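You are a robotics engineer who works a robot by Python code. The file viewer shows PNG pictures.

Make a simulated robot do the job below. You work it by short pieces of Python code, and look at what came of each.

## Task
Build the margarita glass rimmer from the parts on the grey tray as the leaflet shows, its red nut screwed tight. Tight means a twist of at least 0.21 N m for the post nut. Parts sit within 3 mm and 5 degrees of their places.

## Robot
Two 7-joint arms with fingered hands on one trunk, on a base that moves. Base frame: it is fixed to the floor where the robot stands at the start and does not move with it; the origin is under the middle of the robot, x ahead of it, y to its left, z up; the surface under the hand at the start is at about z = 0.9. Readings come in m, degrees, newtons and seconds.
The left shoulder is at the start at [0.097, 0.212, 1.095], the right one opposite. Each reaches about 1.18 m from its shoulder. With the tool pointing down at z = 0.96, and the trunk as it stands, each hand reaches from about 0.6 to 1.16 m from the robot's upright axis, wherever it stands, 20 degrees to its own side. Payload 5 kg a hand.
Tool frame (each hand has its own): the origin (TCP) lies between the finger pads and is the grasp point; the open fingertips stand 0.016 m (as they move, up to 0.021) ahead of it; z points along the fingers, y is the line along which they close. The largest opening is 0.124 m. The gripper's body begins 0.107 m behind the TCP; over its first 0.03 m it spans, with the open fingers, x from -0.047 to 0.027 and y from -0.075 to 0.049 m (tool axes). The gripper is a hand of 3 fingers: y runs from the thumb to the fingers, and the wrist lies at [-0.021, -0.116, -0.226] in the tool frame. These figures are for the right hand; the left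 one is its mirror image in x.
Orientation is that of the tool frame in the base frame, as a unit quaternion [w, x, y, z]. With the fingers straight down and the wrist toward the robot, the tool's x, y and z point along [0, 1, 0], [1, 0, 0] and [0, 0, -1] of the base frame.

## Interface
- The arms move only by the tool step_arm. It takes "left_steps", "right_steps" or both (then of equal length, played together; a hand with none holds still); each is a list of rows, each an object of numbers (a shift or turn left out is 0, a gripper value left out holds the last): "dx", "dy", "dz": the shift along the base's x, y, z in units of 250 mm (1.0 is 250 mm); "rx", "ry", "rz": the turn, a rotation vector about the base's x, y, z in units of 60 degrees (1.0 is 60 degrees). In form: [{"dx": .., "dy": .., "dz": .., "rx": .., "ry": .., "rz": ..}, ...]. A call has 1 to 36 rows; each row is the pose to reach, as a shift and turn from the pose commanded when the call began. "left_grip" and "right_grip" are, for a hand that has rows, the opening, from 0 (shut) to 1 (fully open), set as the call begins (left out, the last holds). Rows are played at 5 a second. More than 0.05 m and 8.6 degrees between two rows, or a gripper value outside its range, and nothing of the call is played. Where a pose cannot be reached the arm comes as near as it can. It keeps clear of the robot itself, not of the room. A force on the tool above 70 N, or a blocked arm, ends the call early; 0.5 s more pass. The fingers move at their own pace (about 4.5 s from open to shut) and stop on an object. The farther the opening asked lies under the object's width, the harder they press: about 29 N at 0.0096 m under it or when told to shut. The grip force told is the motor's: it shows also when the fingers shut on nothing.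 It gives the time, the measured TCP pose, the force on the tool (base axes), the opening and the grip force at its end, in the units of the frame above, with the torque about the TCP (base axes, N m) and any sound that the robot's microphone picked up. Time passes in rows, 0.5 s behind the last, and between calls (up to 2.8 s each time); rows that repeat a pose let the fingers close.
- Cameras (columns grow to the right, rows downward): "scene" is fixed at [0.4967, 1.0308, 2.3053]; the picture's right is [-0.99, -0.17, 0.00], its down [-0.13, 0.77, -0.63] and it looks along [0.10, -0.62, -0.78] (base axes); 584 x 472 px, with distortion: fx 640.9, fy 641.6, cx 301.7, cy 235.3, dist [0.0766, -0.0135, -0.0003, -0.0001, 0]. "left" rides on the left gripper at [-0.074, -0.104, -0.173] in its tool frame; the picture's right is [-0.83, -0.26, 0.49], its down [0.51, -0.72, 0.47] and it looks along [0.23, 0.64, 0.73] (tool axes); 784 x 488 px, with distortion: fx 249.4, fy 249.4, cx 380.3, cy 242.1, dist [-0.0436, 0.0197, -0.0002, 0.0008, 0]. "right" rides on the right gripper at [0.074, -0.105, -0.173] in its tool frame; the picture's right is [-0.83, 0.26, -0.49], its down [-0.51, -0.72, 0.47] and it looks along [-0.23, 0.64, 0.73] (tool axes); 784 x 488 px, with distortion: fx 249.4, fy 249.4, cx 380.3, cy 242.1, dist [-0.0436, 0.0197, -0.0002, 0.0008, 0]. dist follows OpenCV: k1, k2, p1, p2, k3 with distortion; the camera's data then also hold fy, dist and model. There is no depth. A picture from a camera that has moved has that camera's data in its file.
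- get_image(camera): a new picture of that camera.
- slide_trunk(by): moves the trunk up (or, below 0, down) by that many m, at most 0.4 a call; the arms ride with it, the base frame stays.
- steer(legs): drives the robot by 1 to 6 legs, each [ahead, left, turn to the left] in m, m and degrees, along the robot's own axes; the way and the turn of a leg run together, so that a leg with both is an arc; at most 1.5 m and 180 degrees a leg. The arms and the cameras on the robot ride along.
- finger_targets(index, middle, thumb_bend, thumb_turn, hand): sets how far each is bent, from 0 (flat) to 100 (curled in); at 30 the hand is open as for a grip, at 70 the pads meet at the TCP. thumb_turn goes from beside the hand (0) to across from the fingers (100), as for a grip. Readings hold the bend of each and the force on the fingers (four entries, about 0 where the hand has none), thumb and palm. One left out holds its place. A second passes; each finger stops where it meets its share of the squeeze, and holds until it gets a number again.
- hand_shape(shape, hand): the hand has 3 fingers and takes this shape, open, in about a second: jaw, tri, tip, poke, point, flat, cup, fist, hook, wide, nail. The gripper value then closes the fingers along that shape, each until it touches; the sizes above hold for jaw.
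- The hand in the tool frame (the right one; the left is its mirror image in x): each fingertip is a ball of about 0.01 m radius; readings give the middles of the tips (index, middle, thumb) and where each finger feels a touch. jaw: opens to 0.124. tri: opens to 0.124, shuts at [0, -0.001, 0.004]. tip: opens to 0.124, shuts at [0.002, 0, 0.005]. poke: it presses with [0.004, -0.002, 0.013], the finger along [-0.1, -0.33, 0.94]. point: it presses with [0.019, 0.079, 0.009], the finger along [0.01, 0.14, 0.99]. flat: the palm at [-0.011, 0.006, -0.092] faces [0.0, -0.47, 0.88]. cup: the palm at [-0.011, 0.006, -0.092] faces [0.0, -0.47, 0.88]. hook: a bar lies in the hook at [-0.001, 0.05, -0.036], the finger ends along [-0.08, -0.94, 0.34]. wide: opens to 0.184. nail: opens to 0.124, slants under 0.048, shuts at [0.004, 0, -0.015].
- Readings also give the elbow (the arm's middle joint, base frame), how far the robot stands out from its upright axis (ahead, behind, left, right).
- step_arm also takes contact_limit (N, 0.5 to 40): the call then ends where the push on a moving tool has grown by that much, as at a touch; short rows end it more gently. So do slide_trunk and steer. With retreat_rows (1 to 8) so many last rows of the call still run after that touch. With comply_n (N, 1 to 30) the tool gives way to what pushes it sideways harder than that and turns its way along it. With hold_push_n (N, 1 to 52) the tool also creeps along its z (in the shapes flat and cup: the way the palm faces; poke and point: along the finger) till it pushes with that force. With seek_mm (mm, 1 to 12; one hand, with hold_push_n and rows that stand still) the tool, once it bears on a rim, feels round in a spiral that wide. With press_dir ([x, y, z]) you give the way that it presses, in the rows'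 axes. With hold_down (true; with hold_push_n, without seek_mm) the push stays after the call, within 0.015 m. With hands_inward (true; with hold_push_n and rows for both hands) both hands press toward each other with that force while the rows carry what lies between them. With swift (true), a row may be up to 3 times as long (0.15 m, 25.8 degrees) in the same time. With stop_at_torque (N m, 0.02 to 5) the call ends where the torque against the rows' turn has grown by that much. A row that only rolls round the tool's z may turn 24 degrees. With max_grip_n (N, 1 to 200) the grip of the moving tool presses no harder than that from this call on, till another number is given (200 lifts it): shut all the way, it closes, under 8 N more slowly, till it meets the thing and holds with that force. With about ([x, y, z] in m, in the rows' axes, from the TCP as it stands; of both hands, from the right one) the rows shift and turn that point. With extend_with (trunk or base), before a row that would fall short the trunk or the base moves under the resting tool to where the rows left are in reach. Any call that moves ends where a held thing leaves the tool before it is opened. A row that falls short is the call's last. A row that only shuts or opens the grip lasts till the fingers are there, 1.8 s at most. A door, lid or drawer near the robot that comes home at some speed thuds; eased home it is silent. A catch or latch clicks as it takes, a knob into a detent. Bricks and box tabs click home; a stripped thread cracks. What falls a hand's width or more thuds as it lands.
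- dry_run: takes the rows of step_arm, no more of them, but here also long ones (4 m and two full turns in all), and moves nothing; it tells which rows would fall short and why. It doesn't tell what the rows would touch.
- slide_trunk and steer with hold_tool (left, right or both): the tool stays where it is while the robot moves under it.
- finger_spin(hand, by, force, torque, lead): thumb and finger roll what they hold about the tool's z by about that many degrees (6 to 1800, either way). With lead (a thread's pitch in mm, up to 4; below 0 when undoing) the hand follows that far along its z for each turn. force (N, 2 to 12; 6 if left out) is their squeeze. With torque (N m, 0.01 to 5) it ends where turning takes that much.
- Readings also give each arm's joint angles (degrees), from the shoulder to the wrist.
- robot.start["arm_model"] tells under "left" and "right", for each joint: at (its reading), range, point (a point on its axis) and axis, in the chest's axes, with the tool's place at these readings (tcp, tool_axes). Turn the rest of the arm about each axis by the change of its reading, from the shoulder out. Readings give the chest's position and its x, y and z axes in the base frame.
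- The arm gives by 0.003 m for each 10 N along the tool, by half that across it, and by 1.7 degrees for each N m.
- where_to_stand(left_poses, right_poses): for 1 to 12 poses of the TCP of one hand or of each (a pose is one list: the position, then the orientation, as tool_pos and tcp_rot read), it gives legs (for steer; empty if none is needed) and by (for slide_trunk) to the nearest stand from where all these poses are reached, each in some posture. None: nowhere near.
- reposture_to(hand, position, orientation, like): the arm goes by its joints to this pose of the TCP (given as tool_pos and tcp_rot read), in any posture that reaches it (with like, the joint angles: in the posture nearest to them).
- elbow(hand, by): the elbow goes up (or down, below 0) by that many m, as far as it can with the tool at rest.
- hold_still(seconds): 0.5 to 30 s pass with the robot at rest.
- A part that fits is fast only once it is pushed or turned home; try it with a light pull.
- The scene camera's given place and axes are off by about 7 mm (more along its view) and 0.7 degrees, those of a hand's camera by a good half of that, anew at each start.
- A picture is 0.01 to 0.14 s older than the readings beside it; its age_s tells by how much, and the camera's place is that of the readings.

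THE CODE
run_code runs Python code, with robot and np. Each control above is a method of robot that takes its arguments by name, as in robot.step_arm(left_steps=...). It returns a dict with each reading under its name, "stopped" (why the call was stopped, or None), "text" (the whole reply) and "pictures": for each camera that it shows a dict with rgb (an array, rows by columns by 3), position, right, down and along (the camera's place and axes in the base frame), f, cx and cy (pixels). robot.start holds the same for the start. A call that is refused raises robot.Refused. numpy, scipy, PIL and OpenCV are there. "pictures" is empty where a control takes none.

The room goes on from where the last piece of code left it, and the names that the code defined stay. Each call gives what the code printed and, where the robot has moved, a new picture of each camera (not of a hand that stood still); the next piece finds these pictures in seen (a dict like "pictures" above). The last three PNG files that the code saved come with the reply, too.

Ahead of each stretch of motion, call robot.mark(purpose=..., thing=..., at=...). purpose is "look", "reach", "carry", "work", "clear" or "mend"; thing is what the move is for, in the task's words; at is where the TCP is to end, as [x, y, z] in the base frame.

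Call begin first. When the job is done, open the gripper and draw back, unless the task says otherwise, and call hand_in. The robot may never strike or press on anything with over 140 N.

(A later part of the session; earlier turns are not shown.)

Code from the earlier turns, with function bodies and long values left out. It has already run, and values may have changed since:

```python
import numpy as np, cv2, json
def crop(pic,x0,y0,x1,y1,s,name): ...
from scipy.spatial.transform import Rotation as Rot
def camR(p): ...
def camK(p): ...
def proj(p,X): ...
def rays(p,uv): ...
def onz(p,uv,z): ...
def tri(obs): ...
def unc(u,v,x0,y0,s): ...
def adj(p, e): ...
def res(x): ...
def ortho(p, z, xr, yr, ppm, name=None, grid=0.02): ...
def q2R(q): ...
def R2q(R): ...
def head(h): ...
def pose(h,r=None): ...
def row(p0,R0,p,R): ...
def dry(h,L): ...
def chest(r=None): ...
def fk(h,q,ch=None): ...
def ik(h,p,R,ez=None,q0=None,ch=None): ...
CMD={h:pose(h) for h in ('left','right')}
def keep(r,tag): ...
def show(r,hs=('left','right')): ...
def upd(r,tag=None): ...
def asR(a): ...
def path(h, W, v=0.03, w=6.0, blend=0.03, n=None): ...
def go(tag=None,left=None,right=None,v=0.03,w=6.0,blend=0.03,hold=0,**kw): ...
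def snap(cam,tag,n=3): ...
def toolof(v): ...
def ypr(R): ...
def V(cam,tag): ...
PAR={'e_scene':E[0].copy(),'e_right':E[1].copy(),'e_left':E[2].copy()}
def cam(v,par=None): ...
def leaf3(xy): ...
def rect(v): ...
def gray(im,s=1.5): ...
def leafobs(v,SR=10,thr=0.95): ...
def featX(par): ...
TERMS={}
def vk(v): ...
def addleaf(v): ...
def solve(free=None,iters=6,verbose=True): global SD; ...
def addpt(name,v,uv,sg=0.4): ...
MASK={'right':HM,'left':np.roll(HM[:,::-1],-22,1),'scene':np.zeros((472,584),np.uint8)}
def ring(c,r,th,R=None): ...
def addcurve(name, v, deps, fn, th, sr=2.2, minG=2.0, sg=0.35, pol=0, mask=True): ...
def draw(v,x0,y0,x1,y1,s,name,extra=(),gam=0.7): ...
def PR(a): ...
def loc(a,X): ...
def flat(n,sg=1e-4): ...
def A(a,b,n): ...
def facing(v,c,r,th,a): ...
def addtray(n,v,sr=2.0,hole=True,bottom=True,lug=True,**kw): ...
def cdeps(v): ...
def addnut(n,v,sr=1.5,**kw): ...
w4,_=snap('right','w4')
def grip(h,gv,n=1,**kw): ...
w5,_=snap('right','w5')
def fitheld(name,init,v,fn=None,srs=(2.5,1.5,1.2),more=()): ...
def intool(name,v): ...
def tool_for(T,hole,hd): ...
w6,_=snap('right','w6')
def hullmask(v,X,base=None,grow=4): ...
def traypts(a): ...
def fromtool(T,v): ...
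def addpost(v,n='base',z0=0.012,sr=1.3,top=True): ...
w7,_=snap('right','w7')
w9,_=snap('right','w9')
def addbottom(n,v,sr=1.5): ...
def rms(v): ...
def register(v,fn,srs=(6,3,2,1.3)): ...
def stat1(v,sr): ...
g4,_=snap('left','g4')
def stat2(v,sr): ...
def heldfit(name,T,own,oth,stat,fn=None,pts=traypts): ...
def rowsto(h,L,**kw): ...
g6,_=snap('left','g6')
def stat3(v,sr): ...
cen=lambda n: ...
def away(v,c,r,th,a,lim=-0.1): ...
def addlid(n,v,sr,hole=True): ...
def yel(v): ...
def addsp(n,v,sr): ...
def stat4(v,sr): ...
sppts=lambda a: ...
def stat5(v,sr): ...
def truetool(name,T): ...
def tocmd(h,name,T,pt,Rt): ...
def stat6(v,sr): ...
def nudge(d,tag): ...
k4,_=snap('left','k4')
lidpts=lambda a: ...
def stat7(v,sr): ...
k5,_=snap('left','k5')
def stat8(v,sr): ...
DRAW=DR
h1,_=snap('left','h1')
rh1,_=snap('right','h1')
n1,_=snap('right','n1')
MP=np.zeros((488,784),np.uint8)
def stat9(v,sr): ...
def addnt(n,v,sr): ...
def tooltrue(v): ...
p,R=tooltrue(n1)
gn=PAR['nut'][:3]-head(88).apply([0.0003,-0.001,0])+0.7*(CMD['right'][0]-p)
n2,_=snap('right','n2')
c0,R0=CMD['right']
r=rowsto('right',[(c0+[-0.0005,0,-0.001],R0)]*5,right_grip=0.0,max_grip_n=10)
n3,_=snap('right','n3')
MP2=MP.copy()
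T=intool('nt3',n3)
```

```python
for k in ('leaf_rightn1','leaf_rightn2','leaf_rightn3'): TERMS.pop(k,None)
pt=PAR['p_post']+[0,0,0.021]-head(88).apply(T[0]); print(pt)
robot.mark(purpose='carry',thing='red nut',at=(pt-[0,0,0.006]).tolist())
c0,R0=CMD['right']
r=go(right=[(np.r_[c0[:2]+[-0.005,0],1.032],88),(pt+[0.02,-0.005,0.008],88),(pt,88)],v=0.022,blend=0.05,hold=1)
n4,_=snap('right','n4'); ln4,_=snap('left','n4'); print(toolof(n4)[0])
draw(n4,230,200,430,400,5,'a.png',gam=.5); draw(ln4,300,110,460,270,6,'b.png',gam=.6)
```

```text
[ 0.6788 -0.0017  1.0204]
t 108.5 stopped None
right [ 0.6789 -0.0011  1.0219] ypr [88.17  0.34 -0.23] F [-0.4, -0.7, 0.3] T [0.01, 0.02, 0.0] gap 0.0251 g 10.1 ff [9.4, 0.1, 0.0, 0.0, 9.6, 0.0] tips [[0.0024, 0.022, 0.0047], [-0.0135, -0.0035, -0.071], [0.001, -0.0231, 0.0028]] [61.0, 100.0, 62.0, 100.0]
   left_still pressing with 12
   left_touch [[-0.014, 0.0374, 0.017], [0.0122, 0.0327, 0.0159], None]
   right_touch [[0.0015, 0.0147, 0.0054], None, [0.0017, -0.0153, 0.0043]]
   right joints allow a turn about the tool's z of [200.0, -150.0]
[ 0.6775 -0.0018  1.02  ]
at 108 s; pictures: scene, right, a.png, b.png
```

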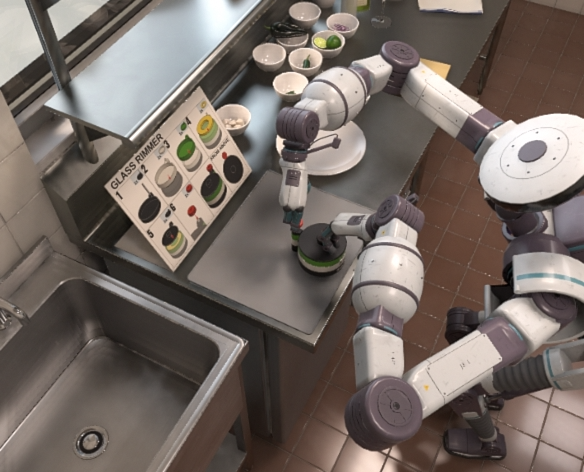

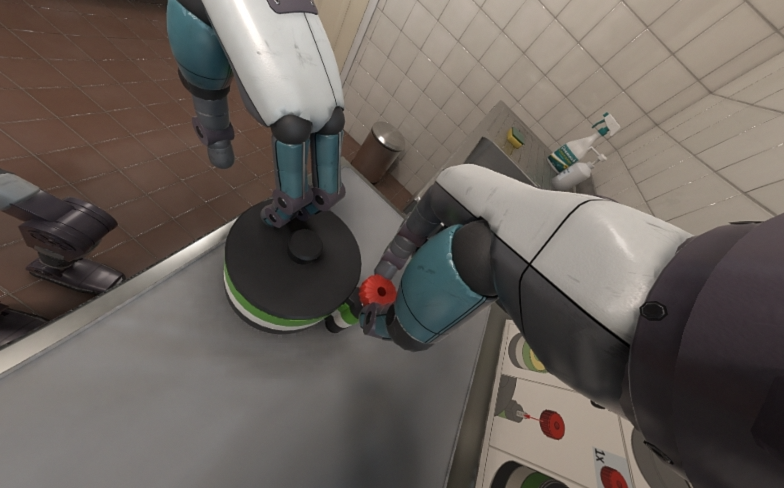

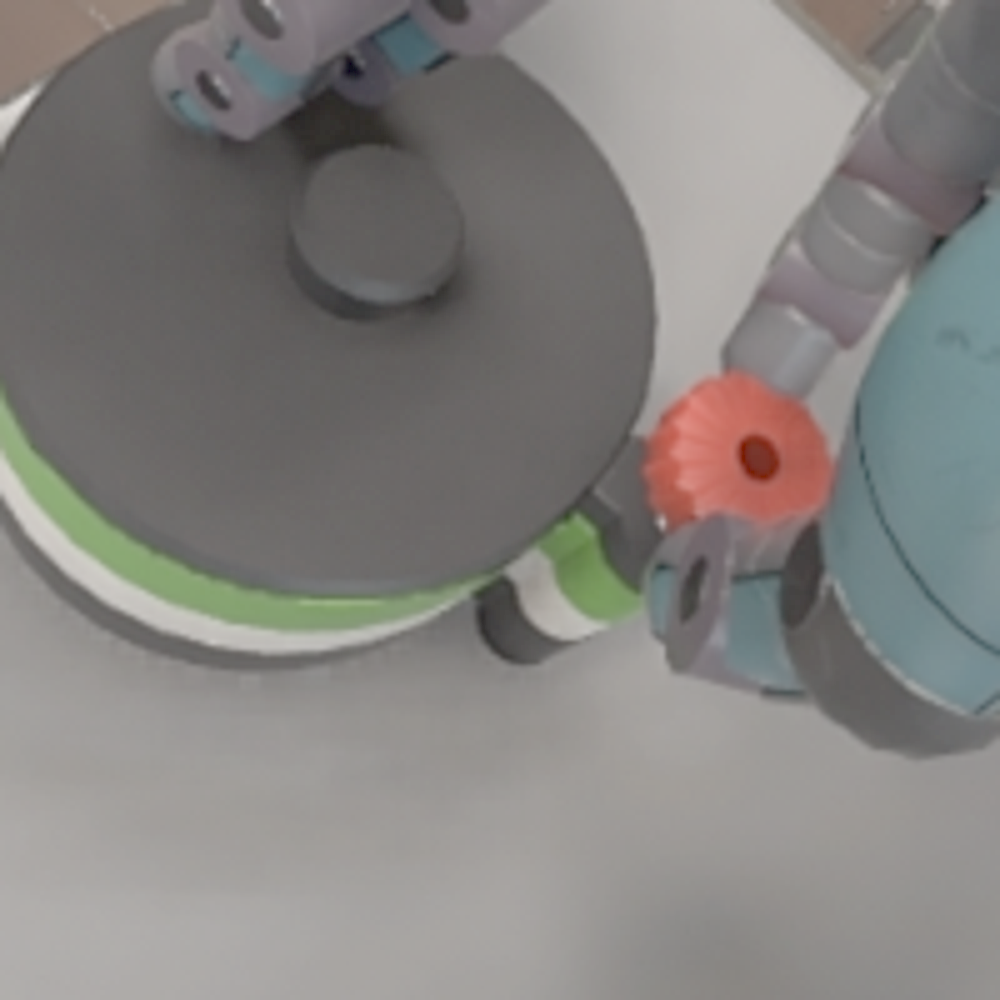

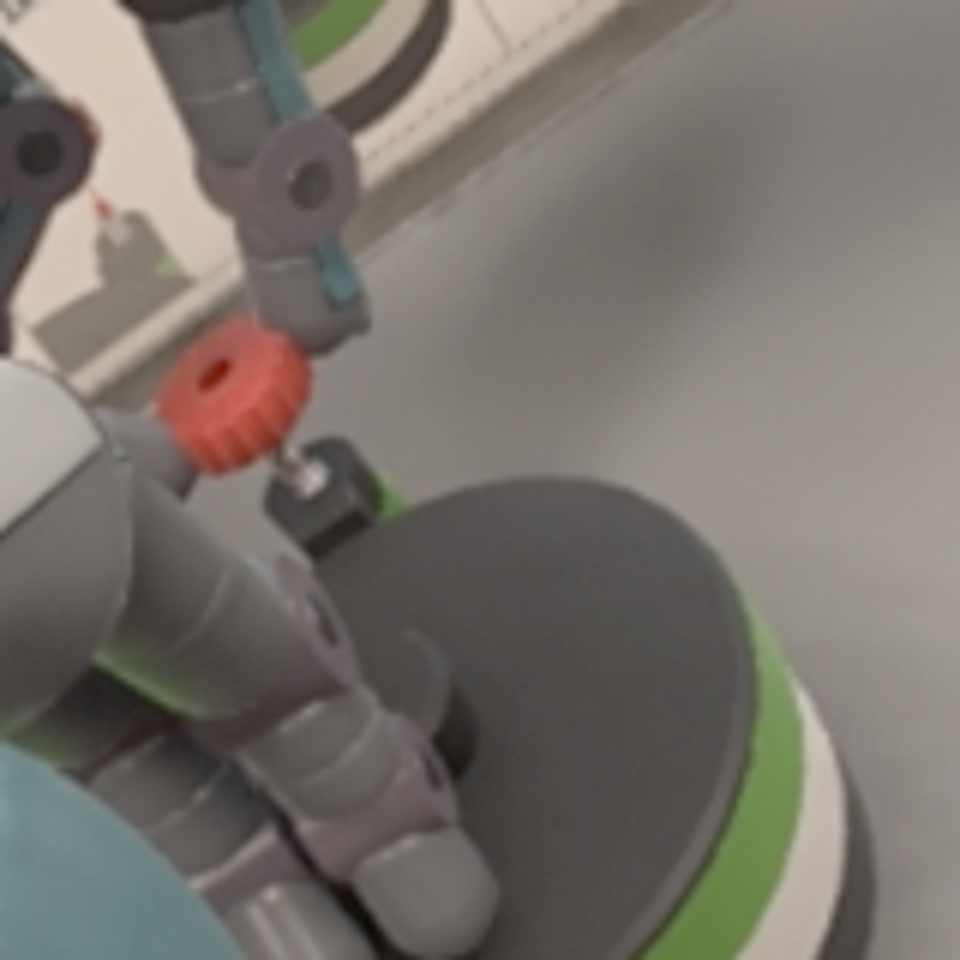

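```python
M=MP2.copy(); cv2.fillPoly(M,[np.array([(258,190),(258,230),(350,222),(350,170)],np.int32)],1); n4['mask']=M
MH=np.zeros((488,784),np.uint8); cv2.fillPoly(MH,[np.array([(0,220),(250,160),(305,166),(322,178),(334,190),(352,200),(372,228),(386,258),(380,274),(356,284),(362,315),(402,322),(402,365),(0,488)],np.int32)],1); MASK['left']=MH
for v in (n4,ln4): register(v,stat9,(3,2,1.3))
a0=fromtool(T,n4)
a=fitheld('nt4',a0,n4,addnt).copy(); a=fitheld('nt4',a,n4,addnt,more=[ln4]).copy()
solve(verbose=False); a=PAR['nt4']; bot=loc(a,[0,0,-0.016]); print(a,bot,PAR['p_post'],PAR['p_post']-bot); print(tooltrue(n4)[0],ypr(tooltrue(n4)[1]),intool('nt4',n4)[0])
draw(n4,210,190,410,350,5,'a.png',gam=.5); draw(ln4,310,140,400,230,10,'b.png',gam=.6,extra=[ring(PAR['p_post'],.0035,A(0,360,12))])
```

```text
rightn4 8 leaf points
{'pr_n_rightn4': 1.0, 'leaf_rightn4': 0.8, 'liSO_rightn4': 0.6, 'liSB_rightn4': 0.6, 'liSL_rightn4': 1.9, 'liSK_rightn4': 0.3, 'liSF_rightn4': 1.4, 'grSB_rightn4': 0.6, 'whSB_rightn4': 0.4, 'base2B_rightn4': 0.4}
[ 0.0006 -0.0001  0.0001  0.0006  0.0011  0.0014]
leftn4 13 leaf points
{'pr_n_leftn4': 2.3, 'leaf_leftn4': 0.4, 'liSO_leftn4': 0.4, 'liSB_leftn4': 0.3, 'liSL_leftn4': 1.1, 'liSK_leftn4': 0.4, 'liSF_leftn4': 0.4, 'grSB_leftn4': 0.8, 'whSB_leftn4': 0.4, 'base2B_leftn4': 0.4}
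[ 0.0007  0.001  -0.0012  0.0007  0.0005  0.0005]
nt4 [ 0.6777 -0.0008  1.0216] [ 0.6  -0.53  0.19] sd [0.0003 0.0005 0.0009 0.001  0.0238 0.02  ] hole in tool [-0.0001  0.001  -0.0016]
{'pr_ynt4': 0.0, 'nt4T_rightn4': 1.0, 'nt4B_rightn4': 1.1, 'nt4H_rightn4': 0.2}
nt4 [ 0.6778 -0.0005  1.021 ] [ 0.6  -1.6  -1.78] sd [0.0001 0.0001 0.0001 0.001  0.0098 0.0069] hole in tool [-0.0002  0.0013 -0.0011]
{'pr_ynt4': 0.0, 'nt4T_rightn4': 1.2, 'nt4B_rightn4': 1.3, 'nt4H_rightn4': 0.4, 'nt4T_leftn4': 0.9, 'nt4B_leftn4': 1.0, 'nt4H_leftn4': 0.5}
[ 0.6778 -0.0006  1.0212  0.0105 -0.028  -0.0297] [ 0.6783 -0.0011  1.0052] [ 0.6792 -0.0011  0.9999] [ 0.0009 -0.     -0.0053]
[ 0.6781 -0.0016  1.0204] [88.13  0.36 -0.2 ] [ 0.0003  0.001  -0.0008]
at 108 s; pictures: a.png, b.png
```

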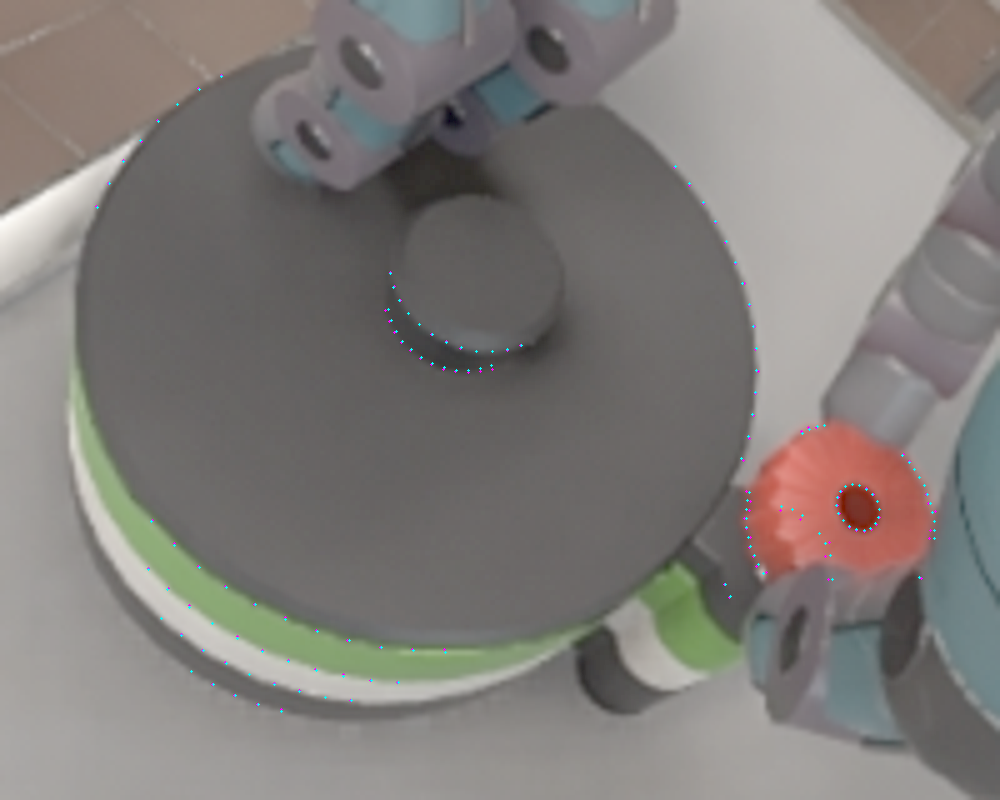

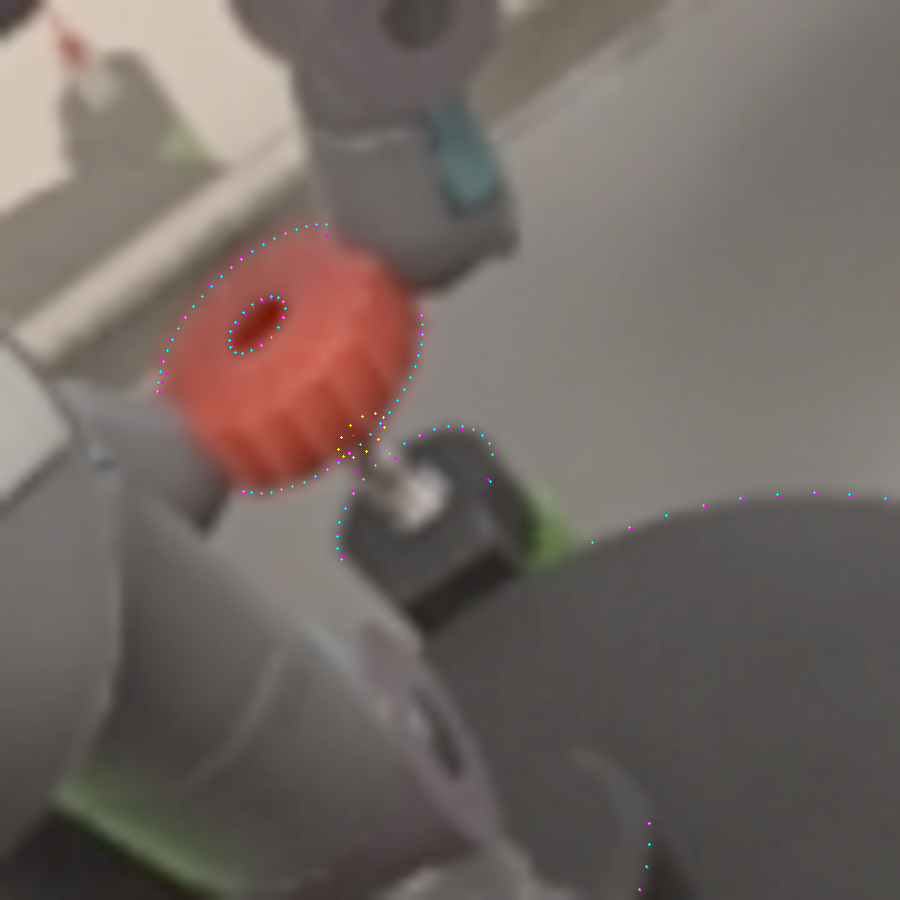

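```python
c0,R0=CMD['right']; d=np.array([0.0011,-0.0002,0])
r=rowsto('right',[(c0+d-[0,0,z],R0) for z in (0.0015,0.003,0.0045,0.0055,0.0065,0.0075,0.0085,0.0095,0.0105,0.0115)],contact_limit=2.5)
def nutcheck(tag,init):
    v,_=snap('right',tag); l,_=snap('left',tag); v['mask']=M
    for x in (v,l):
        cdeps(x); addleaf(x)
        for sr in (4,2,1.3): stat9(x,sr); solve(['n_'+vk(x)],verbose=False)
    rms(v)
    n='nt'+tag; a=fitheld(n,init,v,addnt,srs=(3,2,1.3),more=[l]).copy()
    print('nut-post',a[:3]-PAR['p_post'],'over lid lug',a[2]-PAR['liS'][2],'tool',tooltrue(v)[0],'in tool',intool(n,v)[0])
    draw(v,210,190,430,360,4.5,'a.png',gam=.6); draw(l,310,140,400,230,10,'b.png',gam=.6)
    return a
p=pose('right')[0]
a=nutcheck('n5',np.r_[PAR['p_post'][:2],p[2]-0.0005,0,0,0])
```

```text
t 110.8 stopped None
right [ 0.6815 -0.0018  1.0111] ypr [88.17  0.34 -0.23] F [-0.1, 0.3, 0.0] T [0.02, 0.0, 0.0] gap 0.0251 g 10.2 ff [9.6, 0.1, 0.0, 0.0, 9.5, 0.0] tips [[0.0024, 0.022, 0.0047], [-0.0135, -0.0035, -0.071], [0.001, -0.0231, 0.0028]] [61.0, 100.0, 62.0, 100.0]
   left_still pressing with 12
   left_touch [[-0.013, 0.0376, 0.0161], [0.0104, 0.0339, 0.0163], None]
   right_touch [[0.0009, 0.0155, 0.0045], None, [0.0015, -0.0149, 0.0037]]
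   right joints allow a turn about the tool's z of [200.0, -150.0]
rightn5 5 leaf points
leftn5 13 leaf points
{'pr_n_rightn5': 1.6, 'leaf_rightn5': 0.5, 'liSO_rightn5': 0.7, 'liSB_rightn5': 0.7, 'liSL_rightn5': 1.3, 'liSK_rightn5': 0.6, 'liSF_rightn5': 0.8, 'grSB_rightn5': 0.5, 'whSB_rightn5': 0.3, 'base2B_rightn5': 0.5}
ntn5 [ 0.6792 -0.0003  1.0096] [-0.   -0.73 -0.32] sd [0.0001 0.0001 0.0001 0.001  0.0101 0.0074] hole in tool [ 0.0009  0.0003 -0.0002]
{'pr_yntn5': 0.0, 'ntn5T_rightn5': 1.1, 'ntn5B_rightn5': 1.0, 'ntn5H_rightn5': 0.5, 'ntn5T_leftn5': 0.4, 'ntn5B_leftn5': 0.9, 'ntn5H_leftn5': 0.6}
nut-post [0.     0.0008 0.0097] over lid lug 0.021660187276998033 tool [ 0.6793 -0.0014  1.0092] in tool [ 0.0002  0.0011 -0.0004]
at 111 s; pictures: scene, right, a.png, b.png
```

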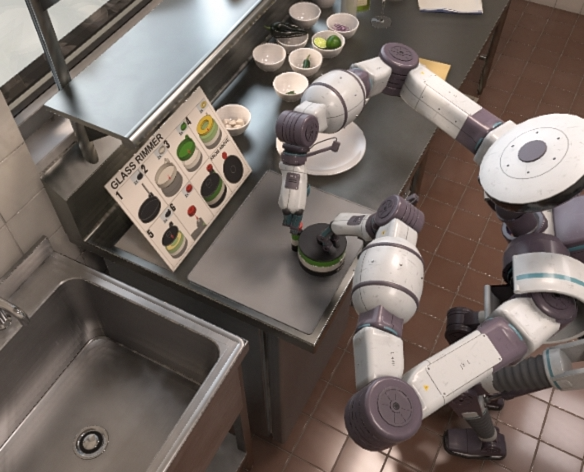

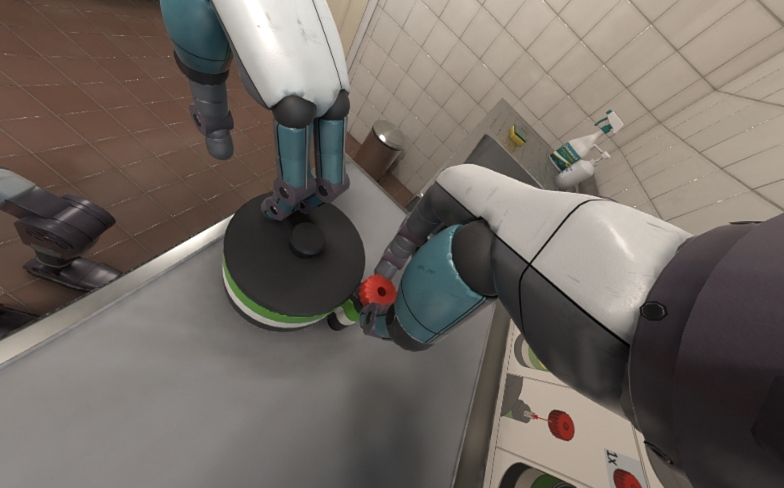

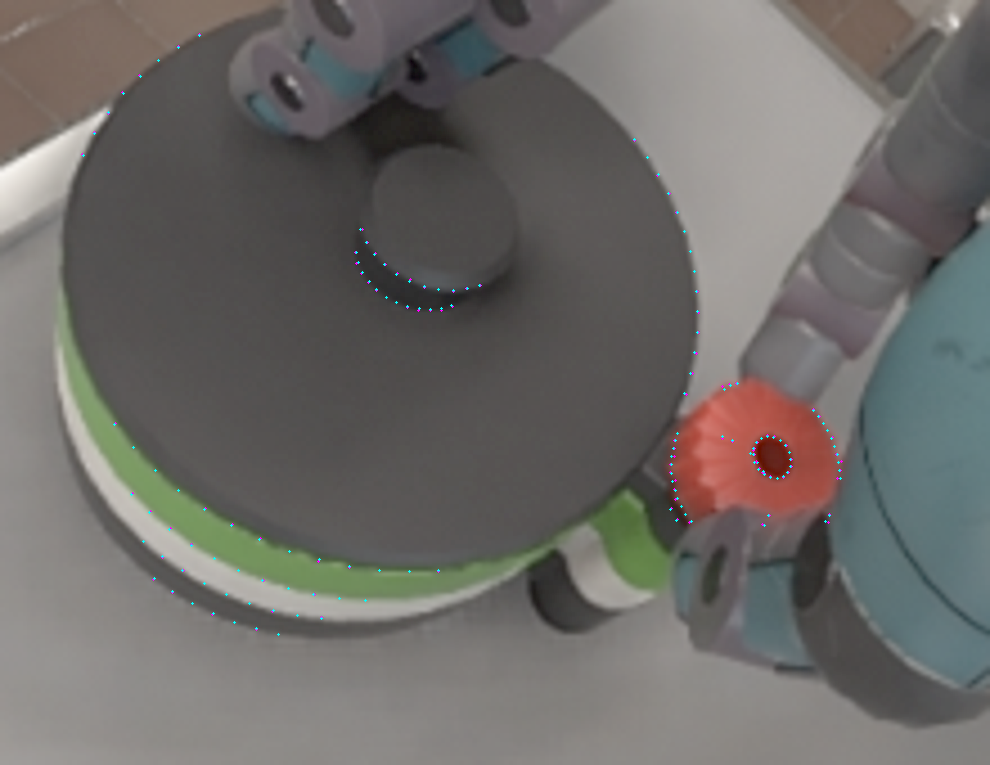

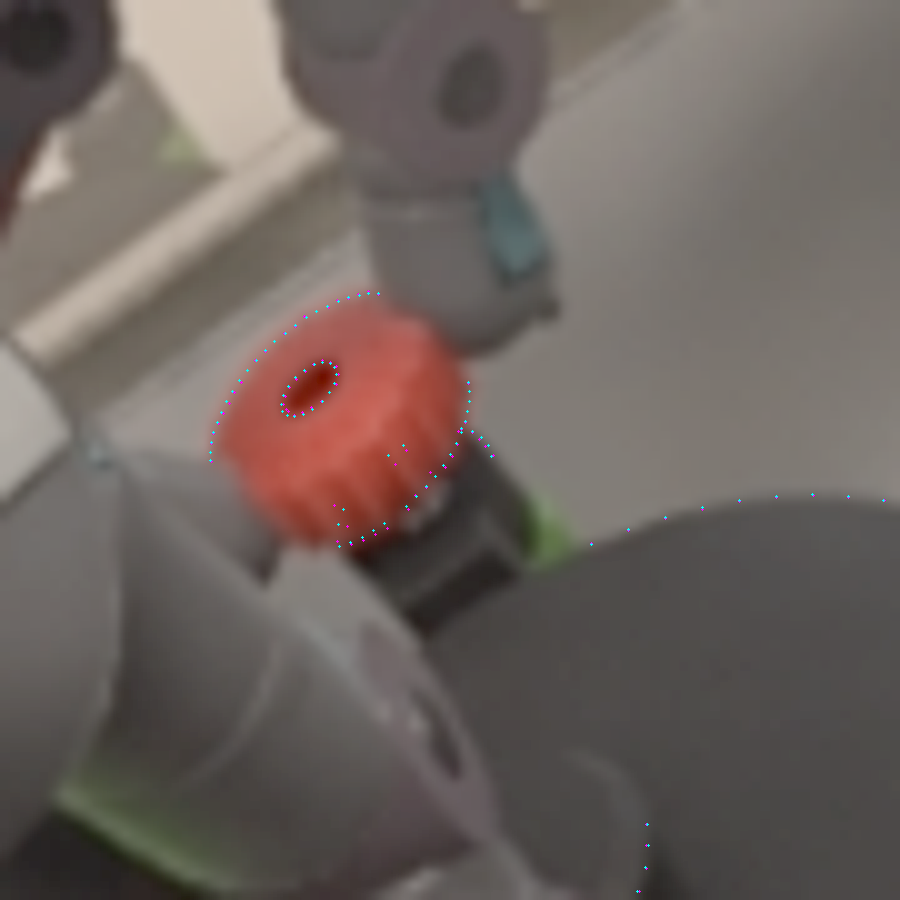

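```python
c0,R0=CMD['right']; d=np.array([0,-0.0003,0])
r=rowsto('right',[(c0+d-[0,0,z],R0) for z in (0.0008,0.0016,0.0024,0.0032,0.004,0.0048,0.0056,0.0064)],contact_limit=2.5)
p=pose('right')[0]
a=nutcheck('n6',np.r_[PAR['p_post'][:2],p[2]-0.001,0,0,0])
```

```text
t 112.0 stopped stopped in row 3 (right hand): the force on the tool changed by as much as was asked; the commanded pose now lies on the row's line, as far along as the tool got
right [ 0.6808 -0.0023  1.0089] ypr [88.17  0.34 -0.23] F [0.0, 0.1, -0.9] T [0.05, 0.02, 0.04] gap 0.0252 g 10.4 ff [10.1, 0.1, 0.0, 0.0, 9.0, 0.0] tips [[0.0024, 0.022, 0.0047], [-0.0135, -0.0035, -0.071], [0.001, -0.0231, 0.0028]] [61.0, 100.0, 62.0, 100.0]
   left_still pressing with 12
   left_touch [[-0.0143, 0.0376, 0.0161], [0.0153, 0.0335, 0.0155], None]
   right_touch [[0.0015, 0.0145, 0.0046], None, [0.0015, -0.0154, 0.0025]]
   right joints allow a turn about the tool's z of [200.0, -150.0]
   stopped in row 3 (right hand) the force on the tool changed by as much as was asked; the commanded pose now lies on the row's line, as far along as the tool got
rightn6 6 leaf points
leftn6 12 leaf points
{'pr_n_rightn6': 1.8, 'leaf_rightn6': 0.5, 'liSO_rightn6': 0.8, 'liSB_rightn6': 0.9, 'liSL_rightn6': 1.9, 'liSK_rightn6': 0.8, 'liSF_rightn6': 0.9, 'grSB_rightn6': 0.4, 'whSB_rightn6': 0.4, 'base2B_rightn6': 0.6}
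ntn6 [ 0.6793 -0.0008  1.0075] [-0.    0.25 -1.36] sd [0.0001 0.0001 0.0001 0.001  0.0105 0.0073] hole in tool [-0.      0.0027  0.0007]
{'pr_yntn6': 0.0, 'ntn6T_rightn6': 1.5, 'ntn6B_rightn6': 1.0, 'ntn6H_rightn6': 0.6, 'ntn6T_leftn6': 0.6, 'ntn6B_leftn6': 0.9, 'ntn6H_leftn6': 0.5}
nut-post [0.0001 0.0003 0.0076] over lid lug 0.01953380592326981 tool [ 0.6794 -0.0023  1.0077] in tool [0.0002 0.0015 0.0002]
at 112 s; pictures: scene, a.png, b.png
```

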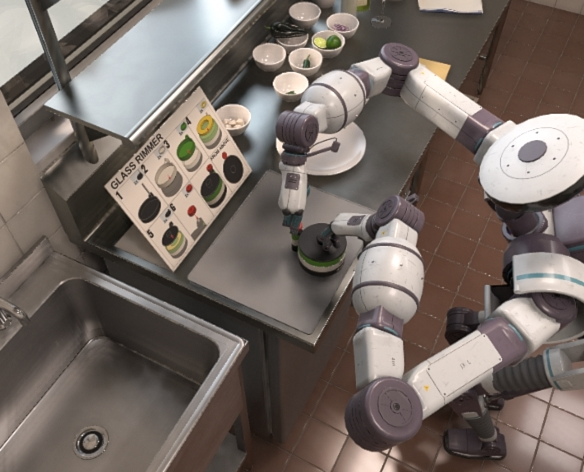

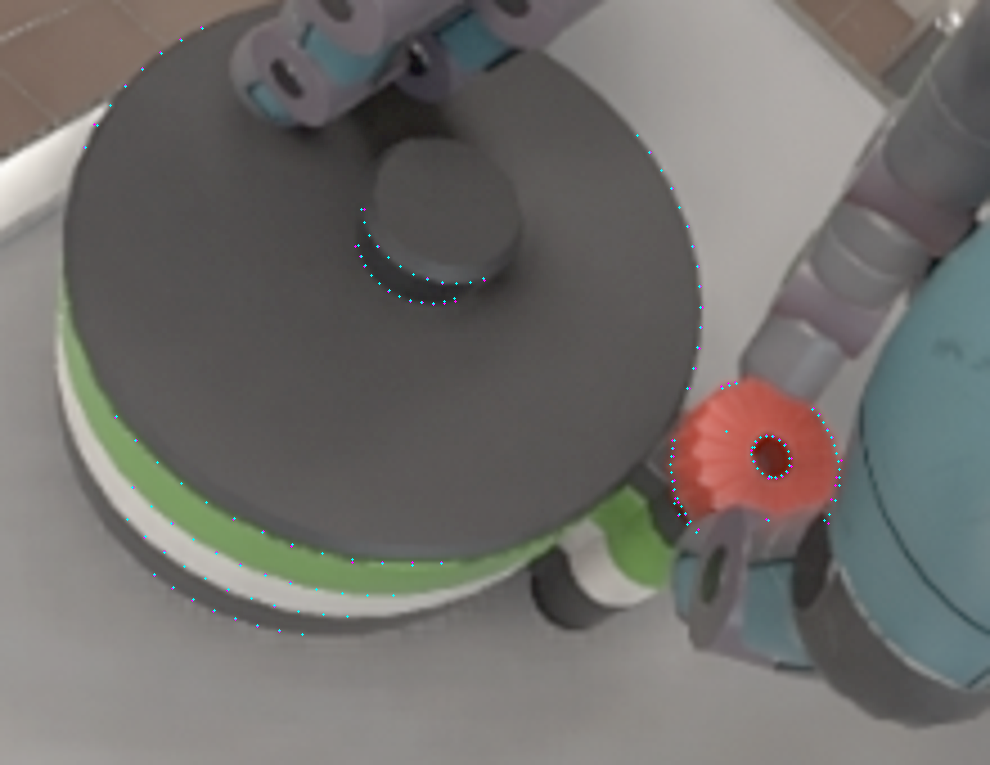

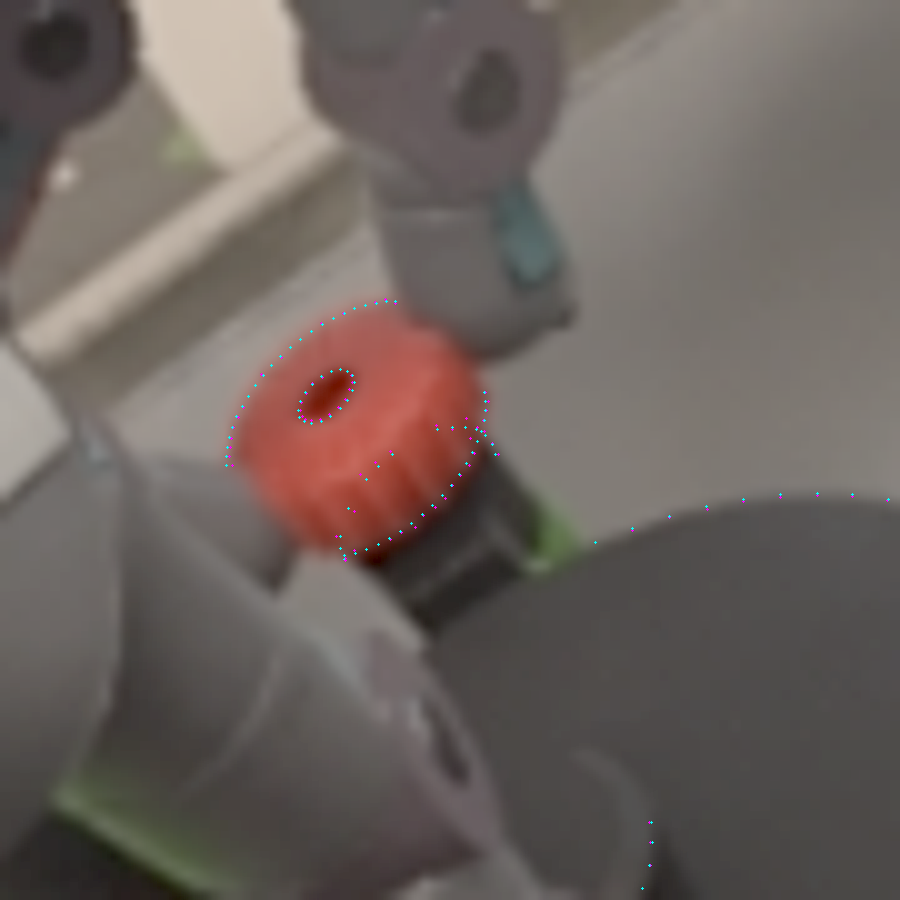

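```python
robot.mark(purpose='work',thing='red nut',at=[0.680,-0.002,1.003])
r=upd(robot.finger_spin(hand='right',by=540,lead=1.25,torque=0.28)); show(r)
p=pose('right')[0]
a=nutcheck('n7',np.r_[PAR['p_post'][:2],p[2]-0.001,0,0,0])
```

```text
t 140.2 stopped None
left [0.5343 0.0521 0.9962] ypr [-17.66  -1.1   -0.24] F [0.2, 0.2, 11.7] T [-0.17, -0.41, 0.02] gap 0.0519 g 0.2 ff [7.2, 4.6, 0.0, 0.0, 0.1, 0.0] tips [[-0.0088, 0.0348, 0.0047], [0.0149, 0.0346, 0.0042], [0.0004, -0.0372, 0.0042]] [53.0, 53.0, 53.0, 100.0]
right [ 0.6805 -0.0026  1.0081] ypr [88.05  0.34 -0.23] F [0.1, 1.2, 0.4] T [-0.02, 0.03, 0.02] gap 0.0271 g 0.1 ff [0.1, 0.0, 0.0, 0.0, 0.0, 0.1] tips [[0.0098, 0.0248, 0.0051], [-0.0127, -0.0027, -0.0618], [-0.008, -0.026, 0.0042]] [60.0, 96.0, 64.0, 100.0]
   left_still pressing with 12
   left_touch [[-0.0137, 0.0361, 0.0163], [0.0126, 0.0324, 0.0158], None]
   fingers rolled 538.0
   strokes 14
rightn7 6 leaf points
leftn7 14 leaf points
{'pr_n_rightn7': 1.7, 'leaf_rightn7': 0.4, 'liSO_rightn7': 0.5, 'liSB_rightn7': 0.8, 'liSL_rightn7': 1.8, 'liSK_rightn7': 0.5, 'liSF_rightn7': 0.9, 'grSB_rightn7': 0.8, 'whSB_rightn7': 0.9, 'base2B_rightn7': 0.6}
ntn7 [ 0.6786 -0.0019  1.0051] [-0.    0.07 -0.97] sd [0.0001 0.0001 0.0001 0.001  0.01   0.0072] hole in tool [0.0015 0.0012 0.0003]
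{'pr_yntn7': 0.0, 'ntn7T_rightn7': 0.6, 'ntn7B_rightn7': 1.3, 'ntn7H_rightn7': 0.4, 'ntn7T_leftn7': 0.4, 'ntn7B_leftn7': 1.0, 'ntn7H_leftn7': 0.9}
nut-post [-0.0006 -0.0009  0.0051] over lid lug 0.017093356640163093 tool [ 0.6796 -0.0023  1.0062] in tool [0.001  0.0003 0.0011]
at 140 s; pictures: scene, right, a.png, b.png
```

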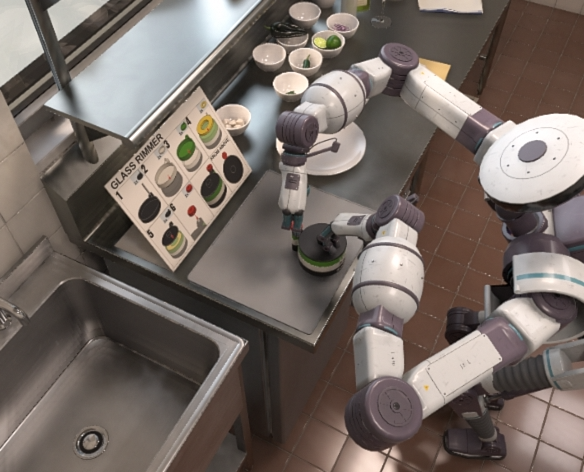

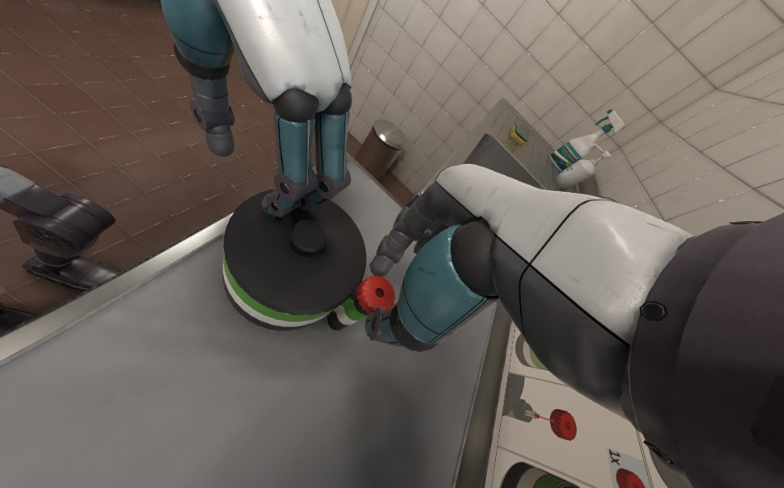

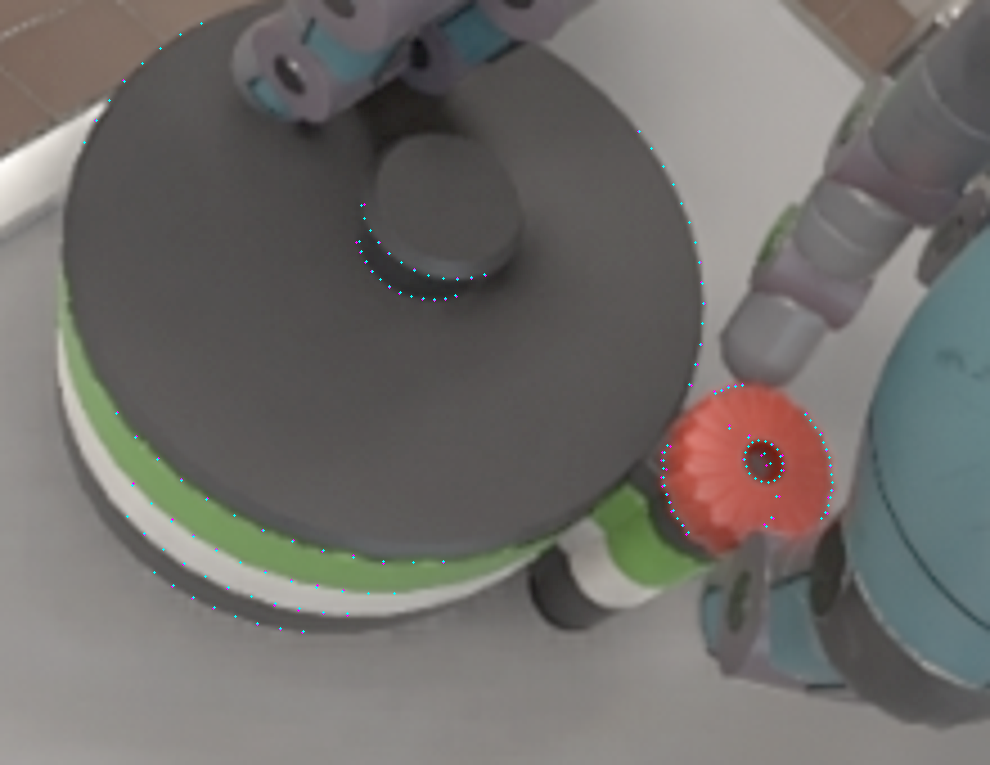

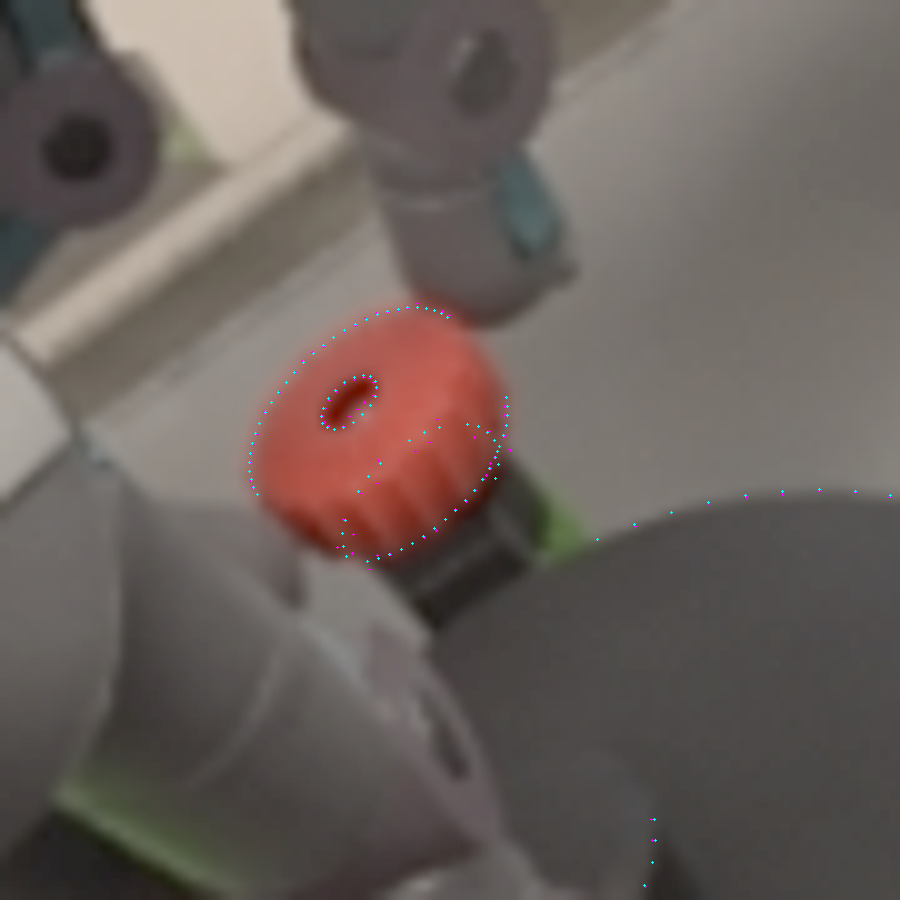

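```python
r=upd(robot.finger_spin(hand='right',by=1080,lead=1.5,torque=0.28)); show(r); print(r['text'][-500:])
p=pose('right')[0]
a=nutcheck('n8',np.r_[PAR['p_post'][:2],1.0025,0,0,0])
```

```text
t 173.4 stopped it turns too hard, or the strokes slip, at about 0.27 N m
left [0.5345 0.0514 0.9976] ypr [-17.82  -0.85  -0.19] F [-2.6, 1.9, 12.7] T [-0.17, -0.35, -0.03] gap 0.0521 g 0.1 ff [9.3, 3.0, 0.1, 0.0, 0.1, 0.0] tips [[-0.0079, 0.0356, 0.005], [0.0157, 0.0356, 0.0054], [0.0004, -0.0372, 0.0042]] [53.0, 53.0, 53.0, 100.0]
right [ 0.7143 -0.0218  1.004 ] ypr [23.67  0.17 -0.79] F [18.0, -10.7, 8.1] T [-0.02, 0.29, 0.56] gap 0.0371 g 0.1 ff [0.0, 0.0, 0.0, 0.0, 22.6, 0.0] tips [[0.0011, 0.0299, 0.0051], [-0.0122, -0.0038, -0.0572], [0.0001, -0.028, 0.0048]] [56.0, 93.0, 59.0, 100.0]
   left_mean force [-1.25, 0.71, 12.6]
   left_still pressing with 12
   left_touch [[-0.0128, 0.0377, 0.0156], [0.0112, 0.0331, 0.0164], None]
   right_mean force [12.06, -6.84, 3.9]
   right_touch [None, None, [0.0077, -0.037, -0.0023]]
   fingers rolled 293.0
   strokes 8
uch: [-, -, [0.0077, -0.037, -0.0023]]
right_joint angles: [142.3, 41.2, -92.0, 115.8, 75.0, -70.6, 55.3]
right_elbow: [0.4665, -0.5002, 1.2002]
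trunk travel left (down, up): [-0.283, 0.281]
robot x, y, heading: [0.0004, -0.0002, -0.0]
stands out: [0.773, 0.296, 0.631, 0.577]
chest position: [0.0816, -0.001, 1.1048]
chest axes: [[0.811, 0.0006, -0.585], [0.0, 1.0, 0.0011], [0.585, -0.0009, 0.811]]
fingers rolled: 293.0
strokes: 8
stopped: it turns too hard, or the strokes slip, at about 0.27 N m
rightn8 20 leaf points
leftn8 20 leaf points
{'pr_n_rightn8': 2.0, 'leaf_rightn8': 0.6, 'liSO_rightn8': 1.9}
ntn8 [ 0.7787 -0.0181  0.932 ] [ -0.   313.34  40.95] sd [0.0117 0.0015 0.0074 0.001  0.0512 0.3592] hole in tool [-0.0245  0.0635  0.0719]
{'pr_yntn8': 0.0, 'ntn8T_leftn8': 1.3, 'ntn8B_leftn8': 1.7}
nut-post [ 0.0996 -0.017  -0.068 ] over lid lug -0.05602379733673357 tool [ 0.7117 -0.0208  1.0036] in tool [-0.0237  0.0629  0.0715]
at 174 s; pictures: scene, right, a.png, b.png
```

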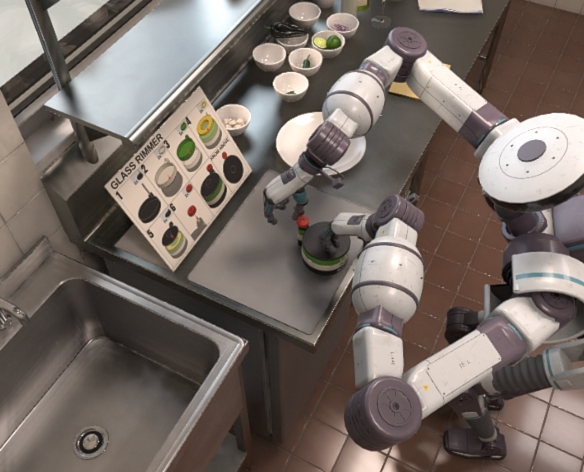

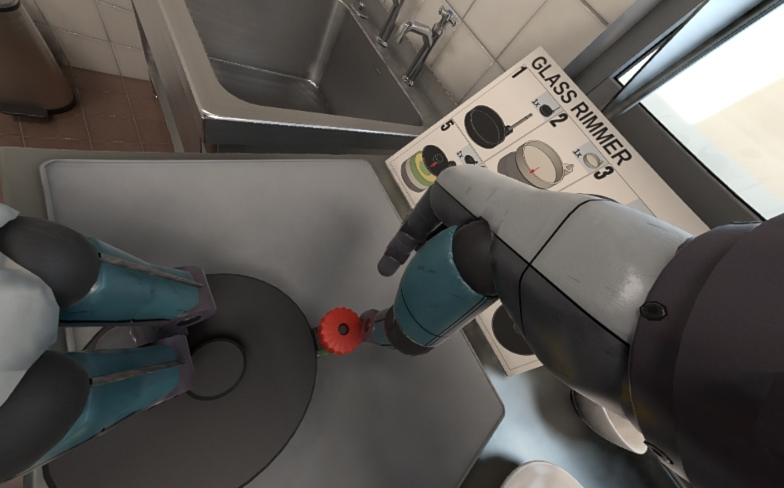

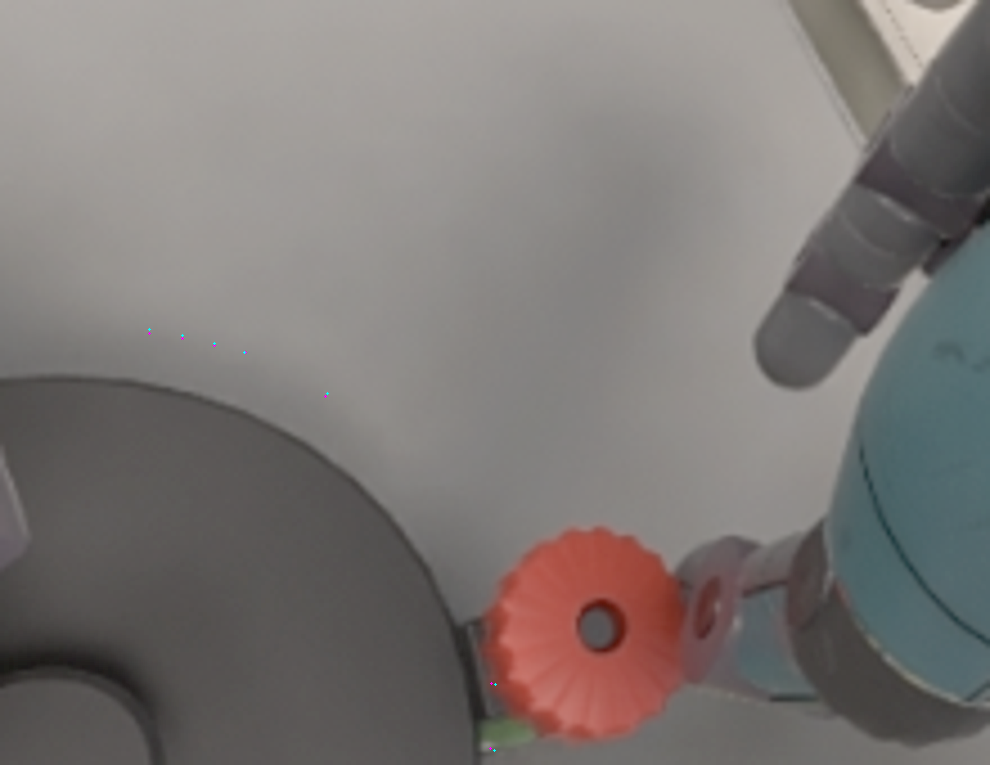

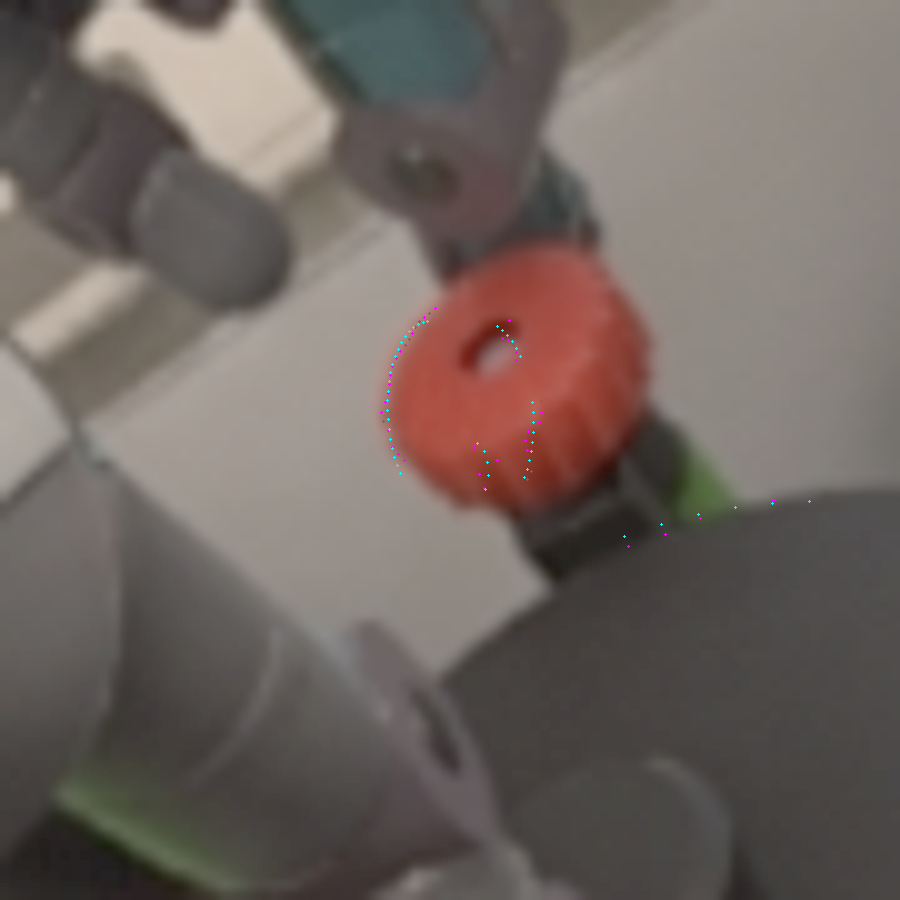

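```python
print(r['text'])
n8,ln8=V('right','n8'),V('left','n8')
for k in [k for k in TERMS if k.endswith('n8') and not k.startswith(('pr_n_','leaf'))]: del TERMS[k]; DRAW.pop(k,None)
for v in (n8,ln8): solve(['n_'+vk(v)],verbose=False)
print(tri([(cam(n8),unc(602,626,210,190,4.5)),(cam(ln8),unc(490,348,310,140,10))]))
draw(ln8,300,130,500,370,4.5,'a.png',gam=.6); sn8,_=snap('scene','n8',6); crop(sn8,240,130,420,310,6,'b.png')
```

```text
t: 173.4
left_tool_pos: [0.5345, 0.0514, 0.9976]
left_tcp_rot: [0.007, 0.808, 0.589, 0.003]
left_wrist_force: [-2.6, 1.9, 12.7]
left_mean force: [-1.25, 0.71, 12.6]
left_still pressing with: 12
left_ft_torque: [-0.17, -0.35, -0.03]
left_finger_gap: 0.0521
left_grasp_force: 0.1
left_shape: wide
left_bend: [53.0, 53.0, 53.0, 100.0]
left_finger forces: [9.3, 3.0, 0.1, 0.0, 0.1, 0.0]
left_fingertips: [[-0.0079, 0.0356, 0.005], [0.0157, 0.0356, 0.0054], [0.0004, -0.0372, 0.0042]]
left_touch: [[-0.0128, 0.0377, 0.0156], [0.0112, 0.0331, 0.0164], -]
left_joint angles: [139.9, 49.5, -82.7, 142.2, 73.1, -84.1, 76.9]
left_elbow: [0.4239, 0.5533, 1.1784]
right_tool_pos: [0.7143, -0.0218, 1.004]
right_tcp_rot: [0.005, 0.547, 0.837, -0.005]
right_wrist_force: [18.0, -10.7, 8.1]
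right_mean force: [12.06, -6.84, 3.9]
right_ft_torque: [-0.02, 0.29, 0.56]
right_finger_gap: 0.0371
right_grasp_force: 0.1
right_shape: tip
right_bend: [56.0, 93.0, 59.0, 100.0]
right_finger forces: [0.0, 0.0, 0.0, 0.0, 22.6, 0.0]
right_fingertips: [[0.0011, 0.0299, 0.0051], [-0.0122, -0.0038, -0.0572], [0.0001, -0.028, 0.0048]]
right_touch: [-, -, [0.0077, -0.037, -0.0023]]
right_joint angles: [142.3, 41.2, -92.0, 115.8, 75.0, -70.6, 55.3]
right_elbow: [0.4665, -0.5002, 1.2002]
trunk travel left (down, up): [-0.283, 0.281]
robot x, y, heading: [0.0004, -0.0002, -0.0]
stands out: [0.773, 0.296, 0.631, 0.577]
chest position: [0.0816, -0.001, 1.1048]
chest axes: [[0.811, 0.0006, -0.585], [0.0, 1.0, 0.0011], [0.585, -0.0009, 0.811]]
fingers rolled: 293.0
strokes: 8
stopped: it turns too hard, or the strokes slip, at about 0.27 N m
(array([ 0.6637, -0.0194,  1.006 ]), [array([0., 0.]), array([-0.,  0.])])
at 174 s; pictures: a.png, b.png
```

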